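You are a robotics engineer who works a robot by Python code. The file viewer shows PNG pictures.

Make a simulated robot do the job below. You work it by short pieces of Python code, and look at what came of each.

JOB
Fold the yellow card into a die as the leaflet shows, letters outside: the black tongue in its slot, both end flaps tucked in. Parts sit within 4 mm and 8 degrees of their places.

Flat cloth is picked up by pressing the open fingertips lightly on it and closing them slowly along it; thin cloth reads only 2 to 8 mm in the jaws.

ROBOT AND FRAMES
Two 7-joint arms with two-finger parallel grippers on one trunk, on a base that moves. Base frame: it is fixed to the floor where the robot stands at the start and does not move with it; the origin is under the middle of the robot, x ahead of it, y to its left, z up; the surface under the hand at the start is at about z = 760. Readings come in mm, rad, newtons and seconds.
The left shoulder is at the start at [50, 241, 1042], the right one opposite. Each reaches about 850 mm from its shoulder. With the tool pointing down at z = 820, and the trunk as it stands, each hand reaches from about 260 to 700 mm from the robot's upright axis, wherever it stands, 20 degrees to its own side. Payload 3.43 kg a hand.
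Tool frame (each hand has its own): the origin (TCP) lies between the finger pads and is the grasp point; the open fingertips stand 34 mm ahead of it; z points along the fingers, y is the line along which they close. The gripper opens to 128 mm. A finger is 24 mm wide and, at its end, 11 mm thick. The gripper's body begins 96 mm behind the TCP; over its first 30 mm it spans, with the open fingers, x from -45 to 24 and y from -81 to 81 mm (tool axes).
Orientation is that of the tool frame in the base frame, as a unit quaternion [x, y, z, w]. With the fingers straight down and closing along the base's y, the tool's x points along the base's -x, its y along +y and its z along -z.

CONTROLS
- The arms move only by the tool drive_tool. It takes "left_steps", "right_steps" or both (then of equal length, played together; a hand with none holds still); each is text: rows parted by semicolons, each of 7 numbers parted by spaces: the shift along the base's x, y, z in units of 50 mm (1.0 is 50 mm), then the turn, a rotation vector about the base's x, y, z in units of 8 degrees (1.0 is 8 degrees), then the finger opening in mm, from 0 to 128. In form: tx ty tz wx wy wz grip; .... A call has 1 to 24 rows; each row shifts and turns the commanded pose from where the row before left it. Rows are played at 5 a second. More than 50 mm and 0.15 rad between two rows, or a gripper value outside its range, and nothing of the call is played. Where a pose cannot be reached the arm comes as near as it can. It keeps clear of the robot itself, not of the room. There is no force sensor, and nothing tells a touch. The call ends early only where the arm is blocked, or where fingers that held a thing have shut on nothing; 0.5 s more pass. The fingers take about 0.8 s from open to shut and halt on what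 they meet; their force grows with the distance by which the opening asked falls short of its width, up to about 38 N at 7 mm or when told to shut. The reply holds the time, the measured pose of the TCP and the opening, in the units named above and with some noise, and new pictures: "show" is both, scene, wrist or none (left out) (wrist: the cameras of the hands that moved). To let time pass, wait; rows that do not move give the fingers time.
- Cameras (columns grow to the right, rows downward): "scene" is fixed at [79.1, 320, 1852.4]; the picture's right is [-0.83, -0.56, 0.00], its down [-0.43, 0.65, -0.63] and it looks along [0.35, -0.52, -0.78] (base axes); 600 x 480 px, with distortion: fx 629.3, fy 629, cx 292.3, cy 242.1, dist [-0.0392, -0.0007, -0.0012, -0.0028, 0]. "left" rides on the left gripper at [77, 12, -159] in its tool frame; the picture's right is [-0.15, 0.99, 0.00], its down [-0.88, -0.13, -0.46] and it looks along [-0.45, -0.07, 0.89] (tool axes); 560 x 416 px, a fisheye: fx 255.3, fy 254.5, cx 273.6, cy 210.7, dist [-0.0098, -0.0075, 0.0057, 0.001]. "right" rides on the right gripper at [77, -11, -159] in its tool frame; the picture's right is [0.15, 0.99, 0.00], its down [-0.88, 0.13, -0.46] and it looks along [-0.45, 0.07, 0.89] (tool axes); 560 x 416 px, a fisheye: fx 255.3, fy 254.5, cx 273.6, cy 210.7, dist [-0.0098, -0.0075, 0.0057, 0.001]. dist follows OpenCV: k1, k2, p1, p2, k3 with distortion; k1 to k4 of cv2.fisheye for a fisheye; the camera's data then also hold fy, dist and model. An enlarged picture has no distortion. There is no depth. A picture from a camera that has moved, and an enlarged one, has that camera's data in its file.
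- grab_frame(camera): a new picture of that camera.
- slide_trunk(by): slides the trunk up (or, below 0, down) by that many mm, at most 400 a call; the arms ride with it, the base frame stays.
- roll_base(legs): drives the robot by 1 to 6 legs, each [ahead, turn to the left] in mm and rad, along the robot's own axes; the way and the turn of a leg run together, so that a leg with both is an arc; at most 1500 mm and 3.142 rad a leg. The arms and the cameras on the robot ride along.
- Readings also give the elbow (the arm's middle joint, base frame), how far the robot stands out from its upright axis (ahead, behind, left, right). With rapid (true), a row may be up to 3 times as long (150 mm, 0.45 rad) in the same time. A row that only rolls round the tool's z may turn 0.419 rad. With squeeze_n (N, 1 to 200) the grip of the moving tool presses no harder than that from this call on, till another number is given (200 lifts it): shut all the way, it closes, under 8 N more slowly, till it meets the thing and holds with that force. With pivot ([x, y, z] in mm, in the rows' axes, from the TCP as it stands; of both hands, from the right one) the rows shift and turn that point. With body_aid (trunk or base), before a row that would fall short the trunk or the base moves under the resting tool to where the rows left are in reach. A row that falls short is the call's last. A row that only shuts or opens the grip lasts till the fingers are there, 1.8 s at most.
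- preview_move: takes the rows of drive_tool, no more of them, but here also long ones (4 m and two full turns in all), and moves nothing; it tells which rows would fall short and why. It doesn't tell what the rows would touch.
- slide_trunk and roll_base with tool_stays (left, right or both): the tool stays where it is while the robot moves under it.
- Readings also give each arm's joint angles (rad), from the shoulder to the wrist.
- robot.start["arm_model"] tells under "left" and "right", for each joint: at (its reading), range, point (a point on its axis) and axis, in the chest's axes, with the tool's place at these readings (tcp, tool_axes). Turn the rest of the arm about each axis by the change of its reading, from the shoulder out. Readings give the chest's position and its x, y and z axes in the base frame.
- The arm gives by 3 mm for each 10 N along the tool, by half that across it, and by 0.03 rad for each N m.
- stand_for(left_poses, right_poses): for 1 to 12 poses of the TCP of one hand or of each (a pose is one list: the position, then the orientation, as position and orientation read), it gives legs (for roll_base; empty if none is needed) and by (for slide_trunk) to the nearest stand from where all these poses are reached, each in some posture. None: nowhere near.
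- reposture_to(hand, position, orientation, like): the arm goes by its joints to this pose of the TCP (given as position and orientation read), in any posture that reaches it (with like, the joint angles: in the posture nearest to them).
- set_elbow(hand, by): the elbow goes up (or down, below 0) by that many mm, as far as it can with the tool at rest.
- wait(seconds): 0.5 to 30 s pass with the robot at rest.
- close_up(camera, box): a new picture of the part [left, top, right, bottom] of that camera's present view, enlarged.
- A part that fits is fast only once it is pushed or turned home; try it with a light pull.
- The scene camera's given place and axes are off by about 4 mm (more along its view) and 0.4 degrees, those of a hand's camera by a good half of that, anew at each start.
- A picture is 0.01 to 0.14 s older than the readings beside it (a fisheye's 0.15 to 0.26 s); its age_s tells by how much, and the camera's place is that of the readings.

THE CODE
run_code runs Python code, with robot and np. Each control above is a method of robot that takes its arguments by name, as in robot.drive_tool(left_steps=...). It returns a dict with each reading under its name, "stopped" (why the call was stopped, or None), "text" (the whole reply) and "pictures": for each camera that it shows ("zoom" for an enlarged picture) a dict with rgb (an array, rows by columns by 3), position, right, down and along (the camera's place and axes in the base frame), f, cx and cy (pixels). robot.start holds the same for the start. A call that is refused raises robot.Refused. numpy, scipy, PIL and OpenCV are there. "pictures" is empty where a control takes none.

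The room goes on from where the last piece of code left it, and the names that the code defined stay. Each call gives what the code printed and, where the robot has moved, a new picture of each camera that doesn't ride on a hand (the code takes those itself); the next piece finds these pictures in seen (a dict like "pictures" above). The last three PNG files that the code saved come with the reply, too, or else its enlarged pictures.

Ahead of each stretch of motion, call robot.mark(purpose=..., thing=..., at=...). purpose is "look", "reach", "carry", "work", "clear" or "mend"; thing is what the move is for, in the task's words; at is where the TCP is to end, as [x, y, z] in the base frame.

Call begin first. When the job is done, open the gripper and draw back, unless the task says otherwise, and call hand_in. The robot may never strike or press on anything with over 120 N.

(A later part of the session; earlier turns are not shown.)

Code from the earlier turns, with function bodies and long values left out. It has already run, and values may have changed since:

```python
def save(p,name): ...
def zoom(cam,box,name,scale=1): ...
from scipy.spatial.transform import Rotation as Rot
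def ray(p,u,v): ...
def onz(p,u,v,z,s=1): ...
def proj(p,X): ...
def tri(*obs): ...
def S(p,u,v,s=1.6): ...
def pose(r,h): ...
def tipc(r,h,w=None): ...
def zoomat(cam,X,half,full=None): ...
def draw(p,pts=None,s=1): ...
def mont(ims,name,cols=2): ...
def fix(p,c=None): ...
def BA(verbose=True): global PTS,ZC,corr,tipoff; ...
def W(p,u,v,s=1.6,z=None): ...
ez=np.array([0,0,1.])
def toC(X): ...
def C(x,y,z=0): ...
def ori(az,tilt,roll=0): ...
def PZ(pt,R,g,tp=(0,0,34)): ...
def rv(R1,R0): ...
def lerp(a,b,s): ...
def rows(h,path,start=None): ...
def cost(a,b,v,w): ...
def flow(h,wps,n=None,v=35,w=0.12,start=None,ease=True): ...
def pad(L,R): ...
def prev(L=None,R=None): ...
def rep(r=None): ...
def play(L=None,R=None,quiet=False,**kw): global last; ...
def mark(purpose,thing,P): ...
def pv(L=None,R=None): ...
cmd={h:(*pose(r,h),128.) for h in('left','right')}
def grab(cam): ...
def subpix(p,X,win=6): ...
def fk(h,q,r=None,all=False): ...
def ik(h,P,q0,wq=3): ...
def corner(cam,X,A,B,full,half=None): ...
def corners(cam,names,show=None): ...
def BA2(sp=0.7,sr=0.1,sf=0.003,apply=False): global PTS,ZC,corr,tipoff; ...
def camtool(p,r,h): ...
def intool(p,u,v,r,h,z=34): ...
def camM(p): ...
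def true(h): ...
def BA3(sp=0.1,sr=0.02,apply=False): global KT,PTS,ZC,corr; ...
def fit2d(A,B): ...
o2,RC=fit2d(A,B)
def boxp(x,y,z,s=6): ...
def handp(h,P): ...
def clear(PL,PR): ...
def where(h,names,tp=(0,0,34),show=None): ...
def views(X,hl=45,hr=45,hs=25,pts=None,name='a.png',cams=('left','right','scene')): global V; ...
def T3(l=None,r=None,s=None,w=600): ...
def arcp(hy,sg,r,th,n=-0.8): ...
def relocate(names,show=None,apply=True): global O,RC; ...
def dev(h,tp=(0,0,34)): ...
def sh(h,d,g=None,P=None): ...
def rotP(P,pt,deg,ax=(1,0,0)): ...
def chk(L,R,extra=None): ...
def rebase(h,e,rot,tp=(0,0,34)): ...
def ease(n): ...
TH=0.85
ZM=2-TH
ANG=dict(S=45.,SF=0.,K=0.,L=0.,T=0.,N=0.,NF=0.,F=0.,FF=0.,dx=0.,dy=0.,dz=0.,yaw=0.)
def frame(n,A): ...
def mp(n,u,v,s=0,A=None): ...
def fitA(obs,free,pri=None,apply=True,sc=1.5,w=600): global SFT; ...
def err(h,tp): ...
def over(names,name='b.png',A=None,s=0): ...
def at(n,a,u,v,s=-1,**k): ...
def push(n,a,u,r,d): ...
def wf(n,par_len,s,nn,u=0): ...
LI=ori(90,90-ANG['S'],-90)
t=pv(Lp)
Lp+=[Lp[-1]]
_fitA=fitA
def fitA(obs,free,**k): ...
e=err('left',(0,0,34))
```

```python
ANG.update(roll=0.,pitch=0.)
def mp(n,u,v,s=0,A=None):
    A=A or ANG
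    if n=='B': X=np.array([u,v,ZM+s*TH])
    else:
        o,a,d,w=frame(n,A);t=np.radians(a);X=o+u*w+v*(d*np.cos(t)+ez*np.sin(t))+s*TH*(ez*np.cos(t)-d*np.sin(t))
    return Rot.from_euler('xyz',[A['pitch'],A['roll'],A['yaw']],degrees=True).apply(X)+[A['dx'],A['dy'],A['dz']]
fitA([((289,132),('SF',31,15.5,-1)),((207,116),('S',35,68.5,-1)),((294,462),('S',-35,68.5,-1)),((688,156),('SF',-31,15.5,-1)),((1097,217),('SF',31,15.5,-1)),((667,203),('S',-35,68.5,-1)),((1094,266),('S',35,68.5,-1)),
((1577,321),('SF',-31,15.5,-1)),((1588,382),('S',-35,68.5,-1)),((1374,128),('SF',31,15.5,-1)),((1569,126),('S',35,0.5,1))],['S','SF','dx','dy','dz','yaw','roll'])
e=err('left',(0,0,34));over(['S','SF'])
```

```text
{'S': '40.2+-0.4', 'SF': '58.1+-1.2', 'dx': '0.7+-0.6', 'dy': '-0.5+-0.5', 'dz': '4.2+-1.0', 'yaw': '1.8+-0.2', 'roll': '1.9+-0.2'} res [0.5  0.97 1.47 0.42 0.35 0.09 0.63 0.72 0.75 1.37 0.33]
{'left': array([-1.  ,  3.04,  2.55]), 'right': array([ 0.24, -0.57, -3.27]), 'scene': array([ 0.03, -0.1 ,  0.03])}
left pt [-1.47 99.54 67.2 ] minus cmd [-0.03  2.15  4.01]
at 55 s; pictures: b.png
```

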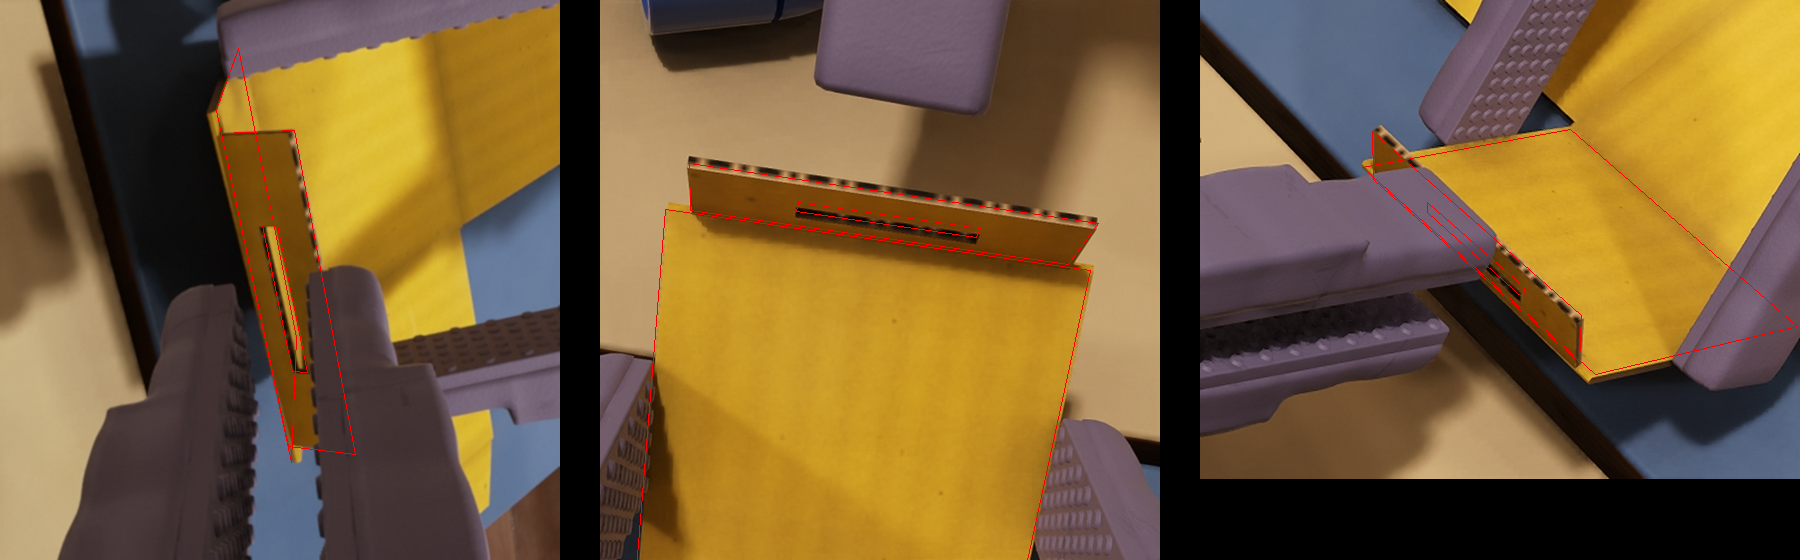

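```python
def rayT(h,u,v,p=None):
    p=p or V[h];o,d=ray(p,u,v);c,M=camM(p);t,R=c+M@KT[h][0],M@KT[h][1];return (o-t)@R,d@R
for q in[(207,116),(294,462),(289,132),(235,285),(311,272),(259,228),(296,373)]:
    o,d=rayT('left',*q);print(q,[o+d*(z-o[2])/d[2] for z in(34,41,49,55)])
# left fingertip as seen by the right camera
t,R=true('left')
for s in(0,3,6):
    X=[t+R@[x,y,34-s] for x in(-12,12) for y in (5.5,16.5)];print(s,proj(V['right'],X).round().tolist(),proj(V['scene'],X).round().tolist())
```

```text
(207, 116) [array([39.49, -5.91, 34.  ]), array([38.16, -6.53, 41.  ]), array([36.64, -7.23, 49.  ]), array([35.51, -7.76, 55.  ])]
(294, 462) [array([-22.59,  -1.29,  34.  ]), array([-26.15,  -1.74,  41.  ]), array([-30.23,  -2.26,  49.  ]), array([-33.28,  -2.64,  55.  ])]
(289, 132) [array([35.13,  6.37, 34.  ]), array([33.65,  6.2 , 41.  ]), array([31.95,  6.  , 49.  ]), array([30.68,  5.85, 55.  ])]
(235, 285) [array([11.6 , -6.19, 34.  ]), array([ 9.27, -6.82, 41.  ]), array([ 6.6 , -7.54, 49.  ]), array([ 4.6 , -8.07, 55.  ])]
(311, 272) [array([11.94,  6.61, 34.  ]), array([ 9.62,  6.45, 41.  ]), array([ 6.97,  6.26, 49.  ]), array([ 4.98,  6.12, 55.  ])]
(259, 228) [array([20.59, -0.72, 34.  ]), array([18.58, -1.15, 41.  ]), array([16.29, -1.64, 49.  ]), array([14.57, -2.  , 55.  ])]
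(296, 373) [array([-5.61,  1.54, 34.  ]), array([-8.56,  1.2 , 41.  ]), array([-11.94,   0.8 ,  49.  ]), array([-14.47,   0.5 ,  55.  ])]
0 [[223.0, 132.0], [221.0, 139.0], [380.0, 156.0], [388.0, 164.0]] [[282.0, 277.0], [307.0, 233.0], [203.0, 201.0], [228.0, 157.0]]
3 [[225.0, 111.0], [224.0, 116.0], [384.0, 136.0], [392.0, 142.0]] [[272.0, 279.0], [297.0, 234.0], [193.0, 203.0], [218.0, 159.0]]
6 [[228.0, 90.0], [227.0, 94.0], [387.0, 115.0], [396.0, 120.0]] [[263.0, 280.0], [288.0, 236.0], [184.0, 204.0], [208.0, 160.0]]
at 55 s; pictures: none, as the robot has not moved
```

```python
last=robot.wait(seconds=0.5);rep()
views(C(0,78,48),55,55,25);print([V[c]['age_s'] for c in V])
```

```text
left tip [-0.39 96.8  64.74] err [ 1.05 -0.59  1.55] rot [-0.13 -0.26  0.2 ] g 11.1 q [ 1.85  0.82 -2.1   1.6  -0.56  0.73  0.38]
right tip [ 0.96 57.63 23.7 ] err [ 0.63 -0.03  1.51] rot [-0.27  0.02  0.04] g 69.0 q [ 1.42  0.37 -1.53  1.14 -0.99  1.1  -1.15]
[0.198, 0.232, 0.032]
at 55 s; pictures: scene, a.png
```

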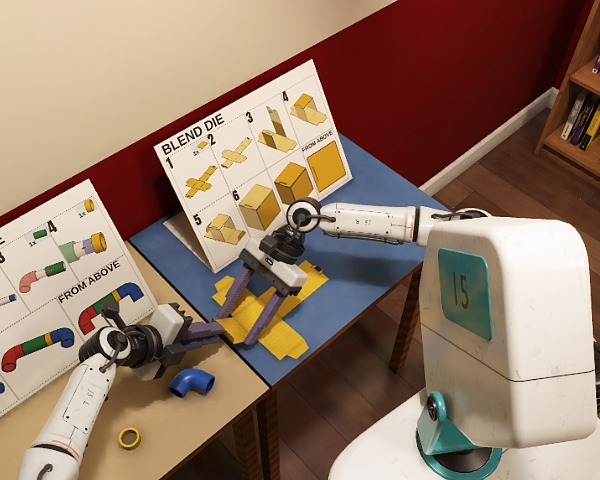

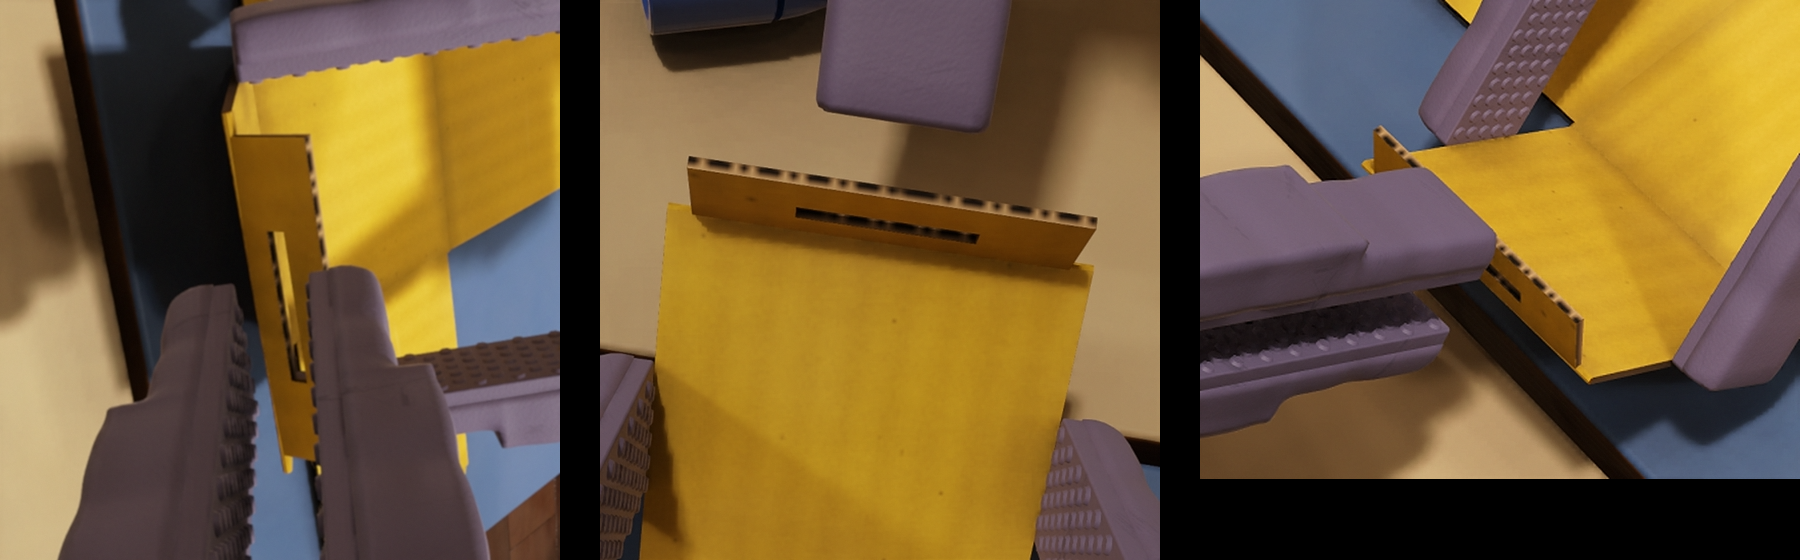

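```python
ANG.update(S=41.8,SF=54.4,dx=-1.4,dy=1.2,dz=6.,yaw=0.,roll=0.)
fitA([((305,136),('SF',31,15.5,-1)),((222,118),('S',35,68.5,-1)),((285,472),('S',-35,68.5,-1)),((688,156),('SF',-31,15.5,-1)),((1097,217),('SF',31,15.5,-1)),((667,203),('S',-35,68.5,-1)),((1094,266),('S',35,68.5,-1)),
((1577,321),('SF',-31,15.5,-1)),((1588,382),('S',-35,68.5,-1)),((1374,128),('SF',31,15.5,-1)),((1569,126),('S',35,0.5,1))],['S','SF','dx','dy','dz'])
e=err('left',(0,0,34));assert np.linalg.norm(e)<4
Lp=[PZ(wf('S',68,s,n)-e*.8,LI,11) for s,n in[(11,1.5),(8,2),(5,3),(2,3.7),(-1,3.8),(-4,3.8),(-7,3.8),(-10,3.8),(-13,3.8),(-16,3.8)]];Lp+=[Lp[-1]]*3
mark('work','slot flap',Lp[-1]);play(Lp)
views(C(0,78,48),55,55,25)
```

```text
{'S': '42.2+-0.4', 'SF': '55.0+-1.0', 'dx': '-0.6+-0.6', 'dy': '0.9+-0.5', 'dz': '3.6+-1.0'} res [0.33 0.67 0.4  0.05 0.25 0.24 0.16 0.24 0.18 0.28 0.3 ]
{'left': array([-0.73,  1.48,  1.29]), 'right': array([ 0.16, -0.74, -1.86]), 'scene': array([ 0.02, -0.03,  0.02])}
left pt [-1.32 97.9  66.08] minus cmd [0.12 0.51 2.89]
left tip [ 1.72 74.38 47.27] err [2.37 2.99 7.1 ] rot [ 0.03 -0.3   0.35] g 11.2 q [ 1.81  0.75 -2.11  1.57 -0.54  0.67  0.36]
right tip [ 0.88 49.82 20.14] err [ 0.55 -7.83 -2.05] rot [-1.63 -0.22 -0.18] g 69.0 q [ 1.42  0.37 -1.54  1.14 -1.01  1.1  -1.15]
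at 58 s; pictures: scene, a.png
```

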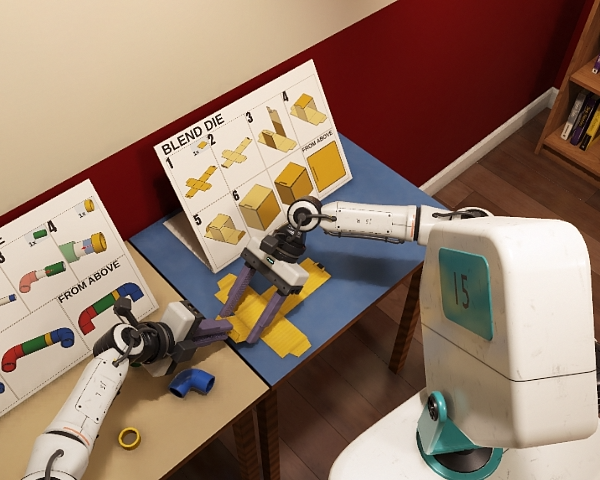

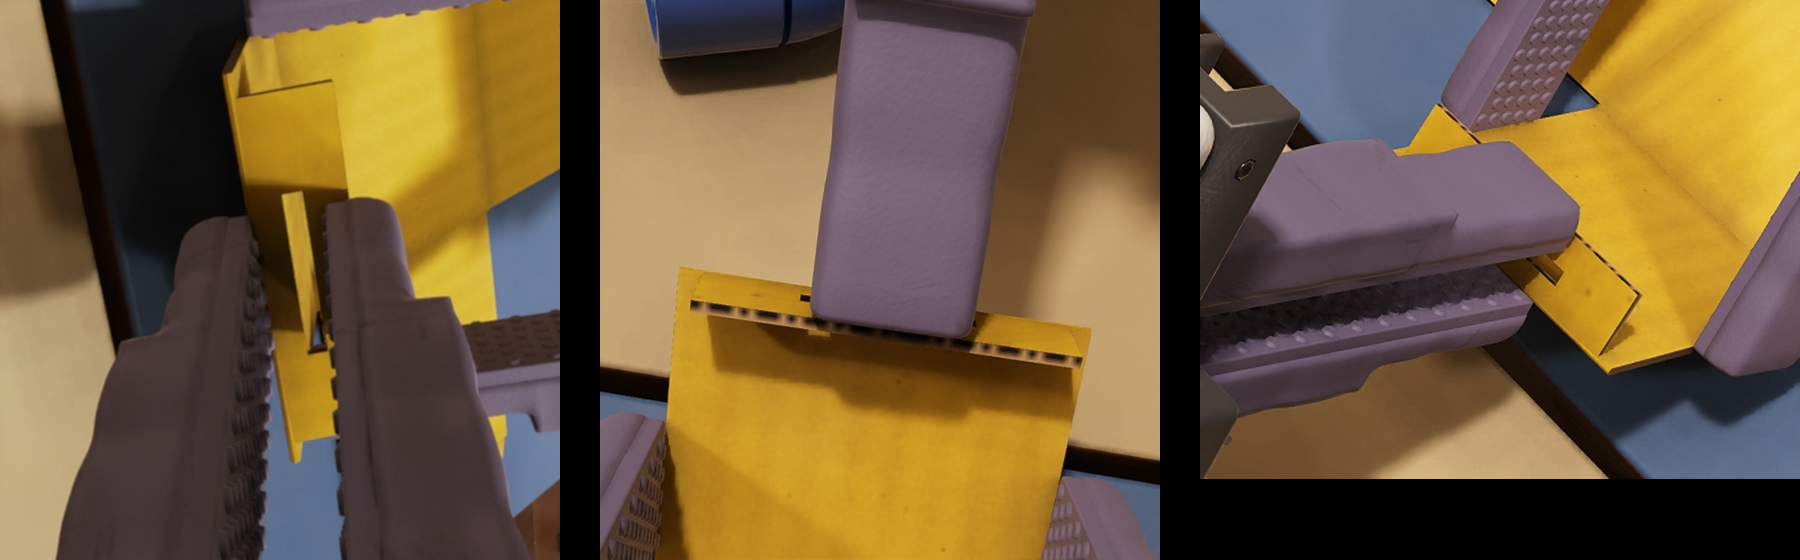

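```python
Lp=[PZ(wf('S',68,s,n)-e*.8,LI,g) for s,n,g in[(-9,3.6,11),(-2,3.2,14),(0,2.8,14),(-2,2.8,14),(-5,2.8,14),(-8,2.8,14),(-11,2.8,14),(-14,2.8,14),(-16,2.8,14)]];Lp+=[Lp[-1]]*3
mark('mend','slot flap',Lp[-1]);play(Lp)
views(C(0,78,48),55,55,25)
```

```text
left tip [-1.27 70.01 41.75] err [-0.63 -2.05  2.31] rot [-0.14 -0.16  0.15] g 14.5 q [ 1.8   0.74 -2.1   1.57 -0.55  0.66  0.36]
right tip [ 0.77 58.4  23.29] err [0.44 0.74 1.1 ] rot [-0.29 -0.01  0.12] g 69.0 q [ 1.42  0.36 -1.53  1.14 -1.    1.1  -1.15]
at 60 s; pictures: scene, a.png
```

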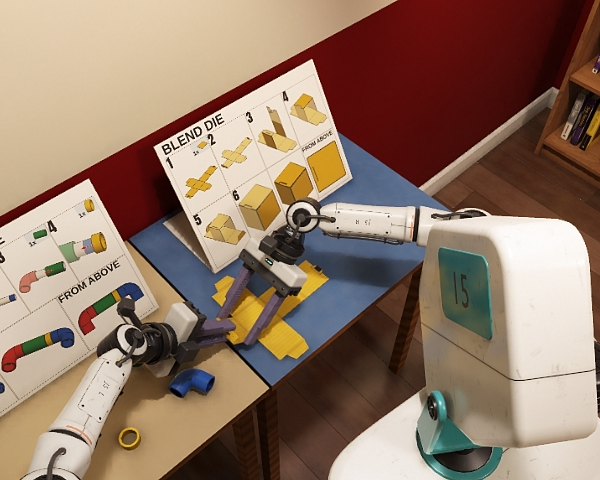

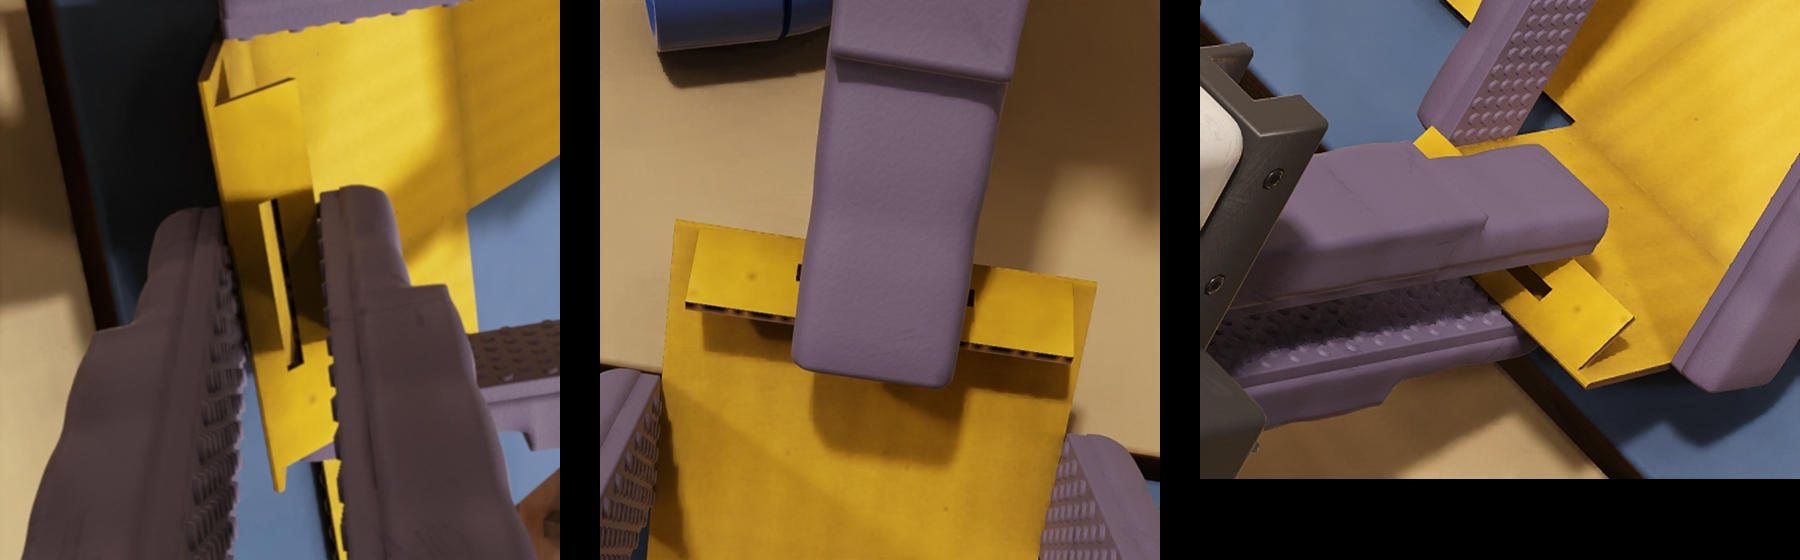

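```python
fitA([((298,79),('SF',31,15.5,-1)),((198,83),('S',35,68.5,-1)),((277,492),('S',-35,68.5,-1)),((686,302),('SF',-31,15.5,-1)),((1073,357),('SF',31,15.5,-1)),((676,219),('S',-35,68.5,-1)),((1097,282),('S',35,68.5,-1)),
((1633,318),('SF',-31,15.5,-1)),((1586,389),('S',-35,68.5,-1)),((1434,126),('SF',31,15.5,-1)),((1569,126),('S',35,0.5,1))],['S','SF','dx','dy','dz'])
Lp=[sh('left',(0,0.4,-0.4),10)]*4
mark('work','slot flap',Lp[-1]);play(Lp)
views(C(0,78,48),55,55,25,name='b.png');V1=V
Lp=[sh('left',(0,0,0),36)]*4
mark('clear','slot flap',Lp[-1]);play(Lp)
views(C(0,78,48),55,55,25)
```

```text
{'S': '40.9+-0.3', 'SF': '132.4+-1.2', 'dx': '-0.1+-0.6', 'dy': '0.2+-0.5', 'dz': '2.2+-1.0'} res [0.38 0.63 0.3  0.25 0.13 0.17 0.19 0.06 0.26 0.35 0.59]
{'left': array([-1.35,  0.93, -0.18]), 'right': array([-0.47,  0.32, -1.1 ]), 'scene': array([ 0.07, -0.05,  0.05])}
STOPPED t: 61.6
left_position: [529.2, -113.0, 821.6]
left_orientation: [0.907, -0.097, -0.042, 0.407]
left_gripper_width: 2.7
left_joint angles: [1.794, 0.747, -2.105, 1.573, -0.548, 0.654, 0.36]
left_elbow: [425.6, 304.4, 1086.6]
right_position: [516.1, -174.8, 809.6]
right_orientation: [0.719, 0.579, 0.3, -0.241]
right_gripper_width: 68.8
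right_joint angles: [1.415, 0.368, -1.522, 1.145, -0.993, 1.096, -1.155]
right_elbow: [198.4, -434.5, 996.0]
left joints allow a turn about the tool's z of: [3.665, -3.142]
trunk travel left (down, up): [-214.0, 187.0]
robot x, y, heading: [0.7, 1.9, -0.376]
stands out: [627.0, 280.0, 513.0, 398.0]
chest position: [-0.3, -0.3, 1042.9]
chest axes: [[0.9311, -0.3649, 0.0], [0.3649, 0.9311, -0.0001], [0.0001, 0.0001, 1.0]]
stopped in row 3 (left hand): the held thing left the tool; the commanded pose is now the measured one
left tip [ 1.08 70.93 40.15] err [ 1.73 -1.53  1.11] rot [-0.14 -0.16  0.15] g 2.7 q [ 1.79  0.75 -2.1   1.57 -0.55  0.65  0.36]
right tip [ 1.35 57.3  26.82] err [ 1.02 -0.35  4.63] rot [ 0.26 -0.07 -0.02] g 68.8 q [ 1.42  0.37 -1.52  1.15 -0.99  1.1  -1.16]
Traceback (most recent call last):
  File "code59", line 4, in <module>
    mark('work','slot flap',Lp[-1]);play(Lp)
                                    ~~~~^^^^
  File "code9", line 55, in play
    if r['stopped']: print('STOPPED',r['text']);rep();raise RuntimeError('stopped')
                                                      ^^^^^^^^^^^^^^^^^^^^^^^^^^^^^
RuntimeError: stopped
at 62 s; pictures: scene
```

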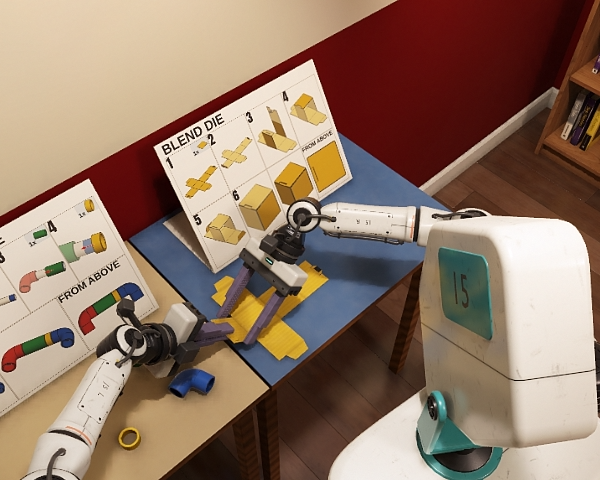

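```python
views(C(0,78,48),55,55,25,name='b.png')
dev('left');dev('right')
rebase('left',(1,-1,0.3),(-0.14,-0.16,0.15));rebase('right',(0.4,-0.3,3.1),(0.5,-0.07,0))
Lp=[sh('left',(0,0,0),38)]*5
mark('clear','slot flap',Lp[-1]);play(Lp)
views(C(0,78,48),55,55,25)
```

```text
left cam-pt [ 1.65 71.46 40.79] dev [ 2.3  -1.    1.75] rot [-0.12 -0.16  0.29]
right cam-pt [ 0.79 58.8  25.23] dev [0.46 1.15 3.04] rot [ 0.07 -0.27  0.07]
left tip [ 1.26 70.86 40.14] err [ 0.91 -0.6   0.81] rot [ 0.01 -0.1   0.05] g 38.1 q [ 1.79  0.75 -2.1   1.57 -0.55  0.65  0.36]
right tip [ 1.18 57.27 27.01] err [ 0.45 -0.08  1.72] rot [-0.5   0.01  0.08] g 68.8 q [ 1.42  0.37 -1.52  1.15 -0.99  1.1  -1.15]
at 64 s; pictures: scene, b.png, a.png
```

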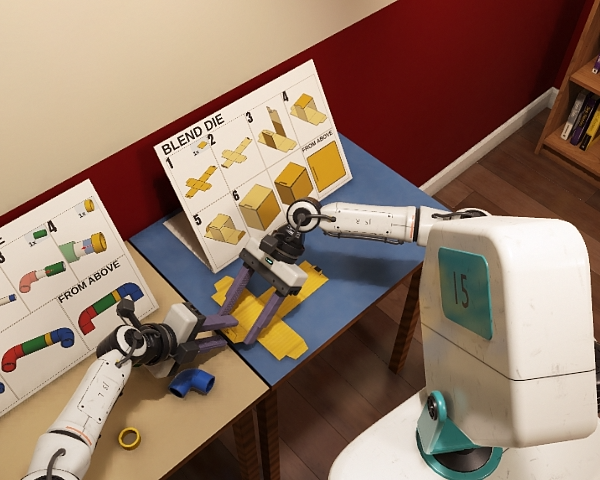

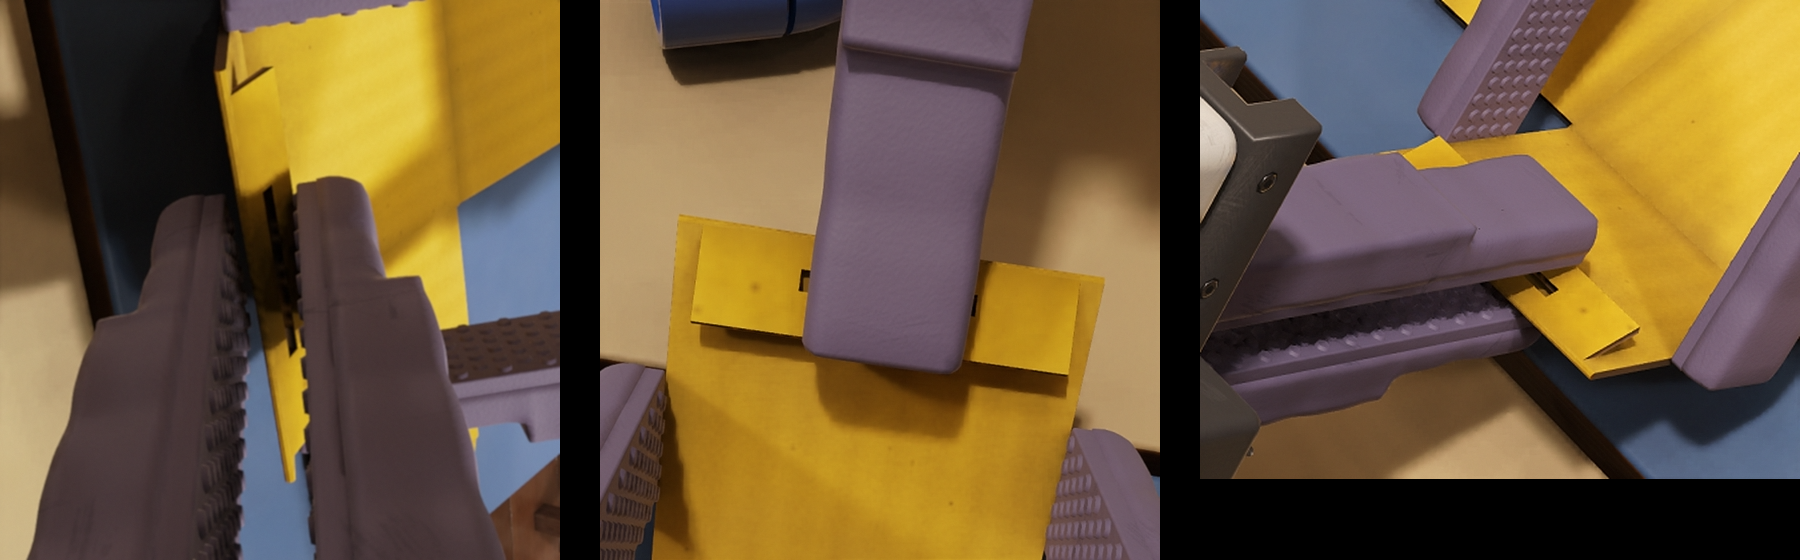

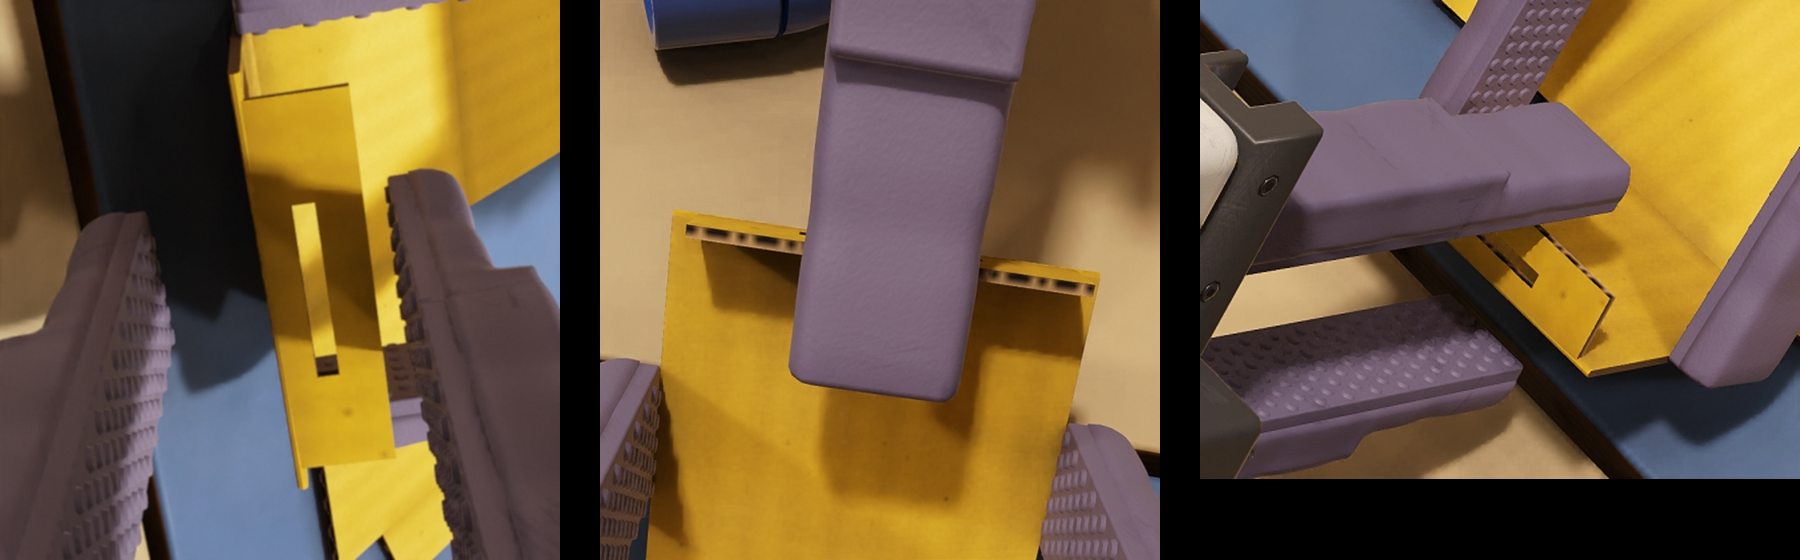

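```python
fitA([((349,85),('SF',31,15.5,-1)),((229,74),('S',35,68.5,-1)),((301,490),('S',-35,68.5,-1)),((396,457),('SF',-31,15.5,-1)),((686,224),('SF',-31,15.5,-1)),((1095,284),('SF',31,15.5,-1)),((673,210),('S',-35,68.5,-1)),((1100,273),('S',35,68.5,-1)),
((1610,300),('SF',-31,15.5,-1)),((1588,377),('S',-35,68.5,-1))],['S','SF','dx','dy','dz'])
err('left',(0,0,34));err('right',(0,0,34));
```

```text
{'S': '32.4+-30.5', 'SF': '99.0+-32.1', 'dx': '-0.1+-0.6', 'dy': '-6.7+-19.1', 'dz': '14.0+-30.9'} res [0.09 0.3  0.28 0.25 0.08 0.14 0.19 0.19 0.14 0.08]
{'left': array([-2.4 ,  1.63, -0.81]), 'right': array([-0.48,  0.34, -1.25]), 'scene': array([ 0.12, -0.08,  0.08])}
left pt [-1.09 72.49 40.14] minus cmd [-1.44  1.03  0.8 ]
right pt [ 0.05 59.3  24.95] minus cmd [-0.68  1.95 -0.34]
at 64 s; pictures: none, as the robot has not moved
```

```python
ANG.update(S=42.5,SF=89.,dx=0.,dy=0.6,dz=4.5)
Lw=PZ(wf('S',68,25,6),LI,60)
for y in(-100,-120,-135):
  for t in(0,10):
    print(y,t,pv([Lw,PZ((0,0,90),ori(90,20),84),PZ((0,y,15),ori(90,t),84),PZ((0,y,-1),ori(90,t),84)],[PZ((0,-100,60),ori(-90,45),84),PZ((0,-230,100),ori(-90,45,90),14)])[:330])
```

```text
-100 0 left hand would fall short: row 3, 4 (row 3: the arm would meet the robot's body; short by 23.0 mm and 0.07 rad; no clear posture reaches the last pose from here; it does with the base 100.0 mm ahead and 0.0 to the left and the trunk moved by -150.0; it does with the tool turned by [-0.436, -0.279, 0.0] rad about the base axes; 
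-100 10 every row is in reach
-120 0 left hand would fall short: row 3, 4 (row 3: the arm would meet the robot's body; short by 39.0 mm and 0.087 rad; no clear posture reaches the last pose from here; it does with the base 200.0 mm ahead and 0.0 to the left; with body_aid the robot looks for a place from which the rows are in reach)
-120 10 every row is in reach
-135 0 left hand would fall short: row 3, 4 (row 3: the arm would meet the robot's body; short by 48.0 mm and 0.105 rad; no clear posture reaches the last pose from here; it does with the base 200.0 mm ahead and 0.0 to the left; with body_aid the robot looks for a place from which the rows are in reach)
-135 10 left hand would fall short: row 3, 4 (row 3: the arm would meet the robot's body; short by 18.0 mm and 0.017 rad; no clear posture reaches the last pose from here; it does with the base 100.0 mm ahead and 0.0 to the left and the trunk moved by -150.0; it does with the tool turned by [-0.436, -0.279, 0.07] rad about the base axes
at 64 s; pictures: scene
```

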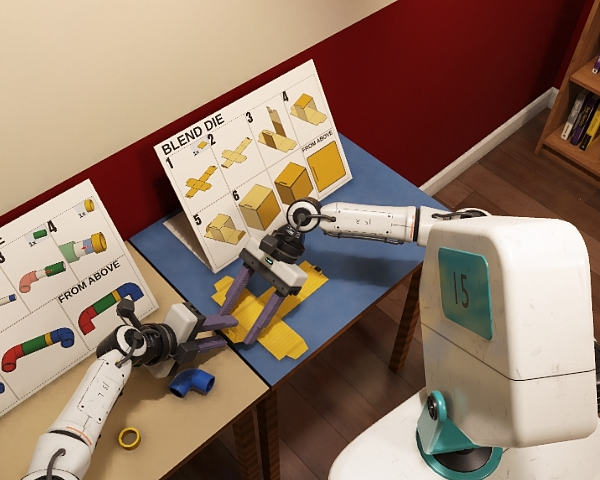

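```python
Lp=flow('left',[PZ(wf('S',68,14,4),LI,45)],n=3)
Lp+=flow('left',[PZ((0,85,100),ori(90,35,-50),70),PZ((0,30,100),ori(95,25,-10),84)],n=12,start=Lp[-1])
r0=cmd['right']
Rp=[r0,r0,sh('right',(0,0,-2)),sh('right',(0,0,-4),84),sh('right',(0,0,-4),84),sh('right',(0,0,-4),84)]
Rp+=flow('right',[PZ((0,10,60),ori(-90,45,10),84),PZ((0,-110,80),ori(-85,45,55),30)],n=9,start=Rp[-1])
chk(Lp,Rp);t=pv(Lp,Rp);print(t);assert 'every' in t
mark('clear','slot wall',Rp[-1]);play(Lp,Rp)
def turn(a,purpose='reach',thing='lid'):
    global last
    Rz=Rot.from_euler('z',a).as_matrix();robot.mark(purpose=purpose,thing=thing,at=list(Rz@cmd['left'][0]))
    A0=np.array(last['chest axes']).T;c0=np.array(last['chest position'])
    last=r=robot.roll_base(legs=[[0,a]]);print(r['stopped'],r['robot x, y, heading'],r['chest position'])
    Rz=Rot.from_euler('z',rv(np.array(r['chest axes']).T,A0)[2]).as_matrix()
    for h in cmd: cmd[h]=(Rz@cmd[h][0],Rz@cmd[h][1],cmd[h][2])
    rep()
turn(-0.16)
views(C(0,20,10),110,110,60)
```

```text
{'all': 19.0, 'body': 82.0, 'zL': 71.0, 'zR': 80.0} pipes 19 leaflet 82 rows 15
every row is in reach
left tip [  1.48  30.8  100.18] err [1.48 0.8  0.18] rot [ 0.25 -0.1   0.05] g 84.3 q [ 1.99  0.43 -2.    1.45 -0.96  0.99 -0.33]
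right tip [   0.3  -109.17   80.31] err [0.3  0.83 0.31] rot [ 0.   -0.02  0.08] g 38.8 q [ 1.54  0.55 -1.56  0.91 -0.81  1.48 -0.54]
None [0.8, -1.9, -0.533] [-0.6, -0.0, 1042.4]
left tip [-15.94 -53.56 101.51] err [0.89 0.68 1.51] rot [ 0.12 -0.18  0.15] g 84.3 q [ 1.99  0.43 -2.    1.46 -0.96  0.99 -0.32]
right tip [ -37.88 -190.54   79.7 ] err [ 0.99  1.95 -0.3 ] rot [-0.04  0.07  0.05] g 29.6 q [ 1.54  0.55 -1.56  0.91 -0.81  1.48 -0.54]
at 69 s; pictures: scene, a.png
```

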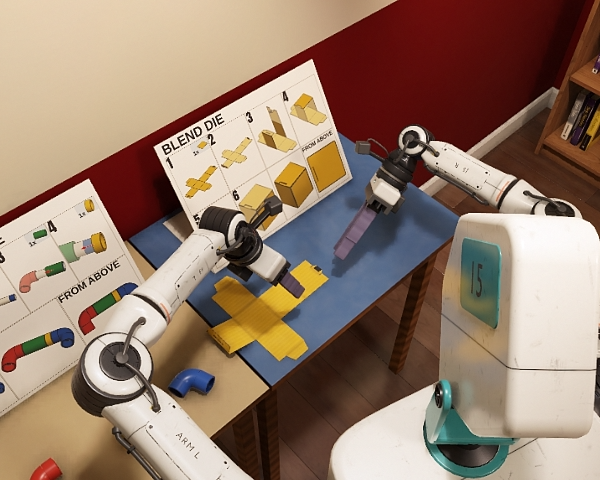

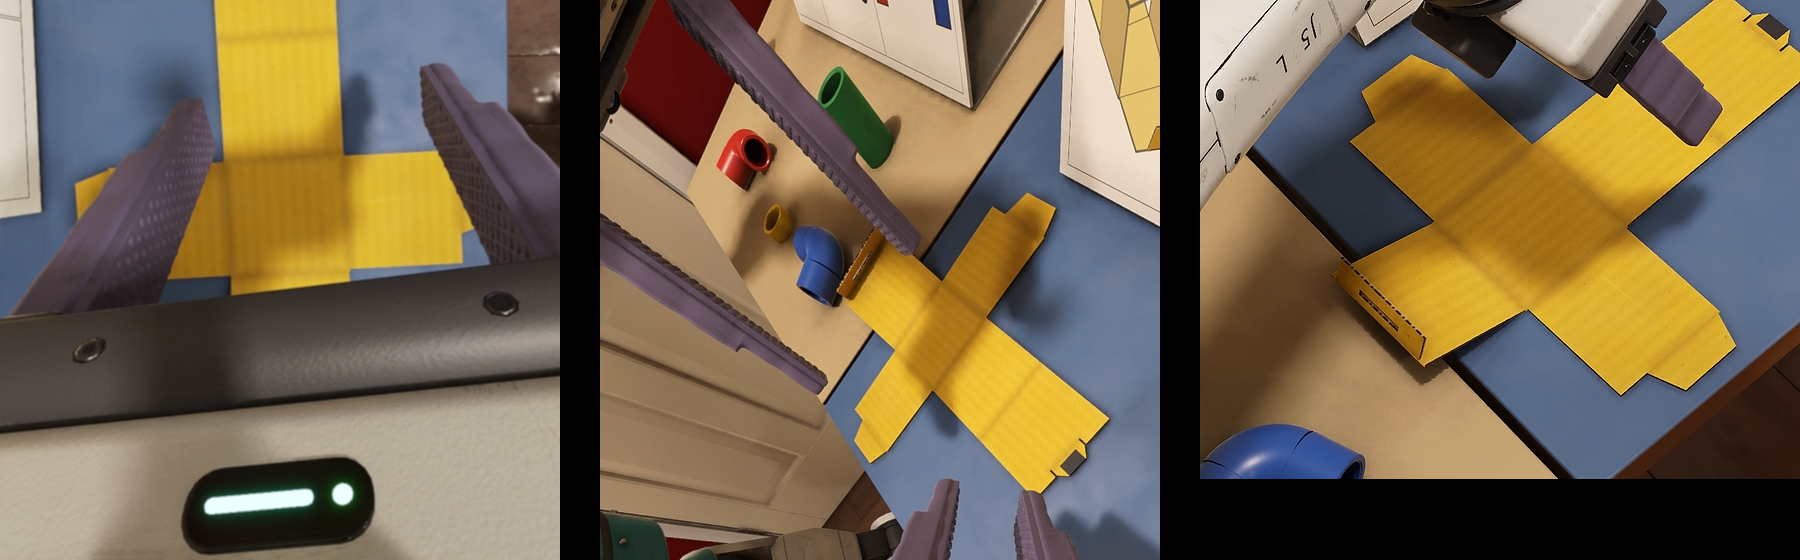

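```python
relocate(['nS','nfK','nfS','fS','ffS','ffK','lidN','lidF'],'c.png');relocate(['nS','nfK','nfS','fS','ffS','ffK','lidN','lidF'])
ANG.update(S=20.,dx=0.,dy=0.,dz=0.)
views(C(0,90,20),40,45,25,cams=('right','scene'))
where('right',['nS','fS','ffS','ffK','nfK','lidF'])
```

```text
card moved [0.66 0.76 0.  ] 0.28 res 0.44 ['nS', 'nfK', 'nfS', 'fS', 'ffS', 'ffK', 'lidN', 'lidF']
card moved [-0.01 -0.03  0.  ] 0.0 res 0.41 ['nS', 'nfK', 'nfS', 'fS', 'ffS', 'ffK', 'lidN', 'lidF']
right pt [ -42.46 -190.38   65.26] minus cmd [ -2.     2.65 -14.74] shift [ -6.18  -4.76 -18.45] [ 1.56 -0.98 -0.7 ] n 4 res 7.5
at 69 s; pictures: c.png, a.png
```

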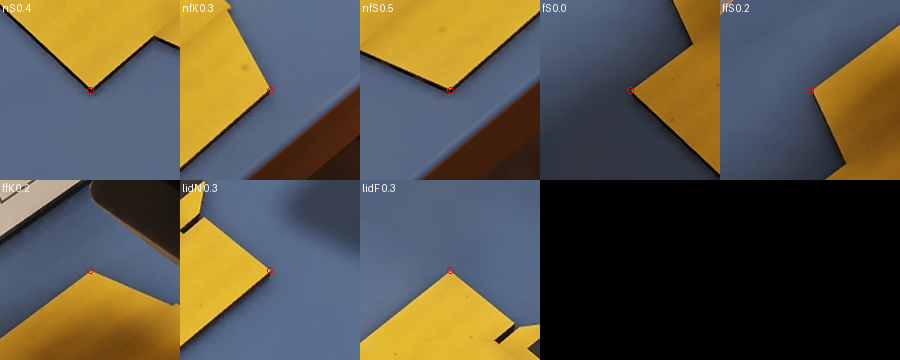

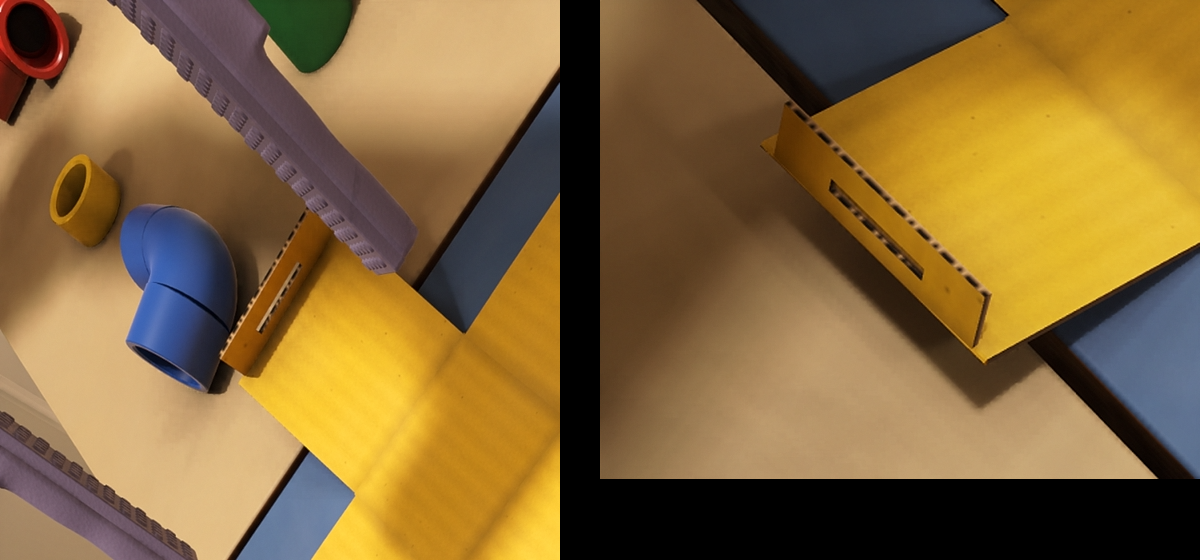

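```python
fitA([((760,146),('S',35,68.5,-1)),((984,364),('S',-35,68.5,-1)),((783,103),('SF',31,15.5,-1)),((985,298),('SF',-31,15.5,-1))],['S','SF'])
LP=PZ((0,-138,-1.6),ori(90,0),84)
RI=ori(-90,45,90);print(RI.T@RC)
Lp=flow('left',[PZ((0,-138,14),ori(90,0),84)],v=25,w=0.1);Lp+=flow('left',[LP],n=3,start=Lp[-1]);Lp+=[LP]
Rp=flow('right',[PZ((0,-235,105),RI,16)],n=6)
chk(Lp,Rp);print(pv(Lp+[rotP(LP,(0,-105,0),-45)],Rp+[Rp[-1]]*(len(Lp)-len(Rp))+[PZ((0,-140,40),RI,16)]))
```

```text
{'S': '21.4+-0.4', 'SF': '87.7+-1.4'} res [0.1  0.06 0.29 0.24]
{'right': array([ 0.,  0., -0.]), 'scene': array([-0.02, -0.04, -0.02])}
[[ 1.    0.    0.  ]
 [ 0.   -0.71 -0.71]
 [-0.    0.71 -0.71]]
{'all': 27.0, 'body': 27.0, 'zL': 128.0, 'zR': 109.0} pipes 199 leaflet 85 rows 10
left hand would fall short: row 6, 7, 8, 9, 10 (row 6: the arm would meet the robot's body; short by 6.0 mm and 0.017 rad; another posture of the arm reaches the last pose; with body_aid the robot looks for a place from which the rows are in reach)
right hand would fall short: row 5, 6, 7, 8, 9, 10, 11 (row 5: the arm is stretched; short by 11.0 mm and 0.087 rad; another posture of the arm reaches the last pose; with body_aid the robot looks for a place from which the rows are in reach)
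at 69 s; pictures: scene
```

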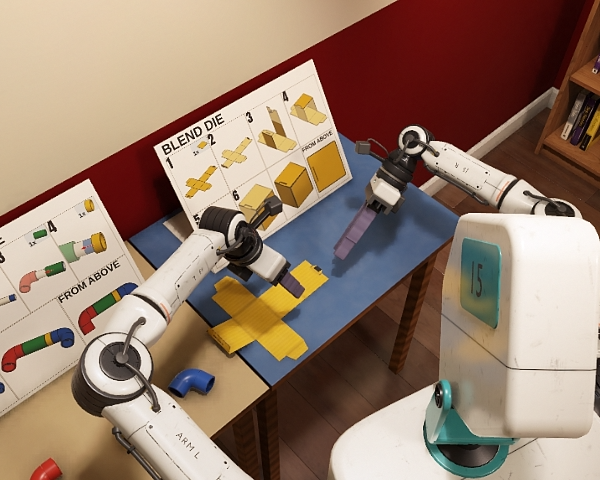

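```python
hd=np.array(last['chest axes'])[0]
robot.mark(purpose='reach',thing='lid',at=list(cmd['left'][0]+55*hd))
c0=np.array(last['chest position']);last=r=robot.roll_base(legs=[[55,0]]);print(r['stopped'],r['robot x, y, heading'],r['chest position'],r['chest axes'],hd)
d=np.array(r['chest position'])-c0;d[2]=0
for h in cmd: cmd[h]=(cmd[h][0]+d,cmd[h][1],cmd[h][2])
rep()
LP=PZ((0,-136,-1.6),ori(90,0),84)
Lp=flow('left',[PZ((0,-136,14),ori(90,0),84)],v=25,w=0.1);Lp+=flow('left',[LP],n=3,start=Lp[-1]);Lp+=[LP]
Rp=flow('right',[PZ((0,-235,100),RI,16)],n=6)
chk(Lp,Rp);print(pv(Lp+[rotP(LP,(0,-105,0),-45)],Rp+[Rp[-1]]*(len(Lp)-len(Rp))+[PZ((0,-140,40),RI,16)]))
```

```text
None [47.0, -24.8, -0.528] [46.9, -27.5, 1042.9] [[0.8621, -0.5067, -0.0002], [0.5067, 0.8621, 0.0], [0.0001, -0.0001, 1.0]] [ 0.86 -0.51  0.  ]
left tip [ 33.52 -70.9  100.81] err [-0.91  1.01  0.81] rot [ 0.12 -0.18  0.15] g 84.3 q [ 1.98  0.43 -2.    1.46 -0.96  0.99 -0.32]
right tip [  10.68 -208.75   81.28] err [-1.05  1.3   1.28] rot [-0.07  0.21 -0.01] g 29.6 q [ 1.54  0.55 -1.56  0.91 -0.81  1.48 -0.54]
{'all': 28.0, 'body': 28.0, 'zL': 128.0, 'zR': 108.0} pipes 213 leaflet 84 rows 9
every row is in reach
at 70 s; pictures: scene
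```

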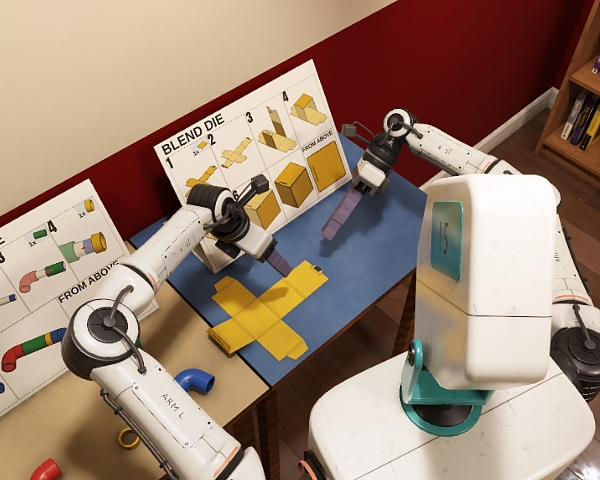

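```python
Lp=flow('left',[PZ((0,-136,16),ori(90,0),84),PZ((0,-136,5),ori(90,0),84)],n=8);Lp+=[Lp[-1]]*3
Rp=flow('right',[PZ((0,-240,100),RI,16)],n=6)
chk(Lp,Rp)
mark('reach','lid',LP);play(Lp,Rp,squeeze_n=20)
e=where('left',['lidF','lidN']);dev('left')
where('right',['lidF','lidN','nfK','ffK','nS'],show='c.png');dev('right')
views(C(0,-140,0),70,70,30)
```

```text
{'all': 36.0, 'body': 36.0, 'zL': 135.0, 'zR': 108.0} pipes 211 leaflet 83 rows 11
left tip [  -0.31 -135.65    5.86] err [-0.31  0.35  0.86] rot [-0.07 -0.09 -0.01] g 84.3 q [ 1.82 -0.15 -2.1   0.94 -1.02  1.28 -0.3 ]
right tip [  -0.64 -239.28  100.72] err [-0.64  0.72  0.72] rot [0.02 0.19 0.16] g 17.7 q [ 1.6   0.52 -1.62  0.76 -0.74  1.63 -0.06]
left pt [  -0.28 -135.55    2.31] minus cmd [-0.28  0.45 -2.69] shift [ 0.28  0.57 -2.45] [ 0.   -0.    0.02] n 2 res 0.1
left cam-pt [  -0.55 -136.13    4.76] dev [-0.55 -0.13 -0.24] rot [-0.11 -0.17  0.06]
right pt [  -1.28 -239.41   98.33] minus cmd [-1.28  0.59 -1.67] shift [-1.4  -1.45 -3.68] [ 0.12 -0.03  0.08] n 3 res 0.7
right cam-pt [   0.23 -238.15  101.78] dev [0.23 1.85 1.78] rot [-0.01  0.15  0.17]
at 72 s; pictures: scene, c.png, a.png
```

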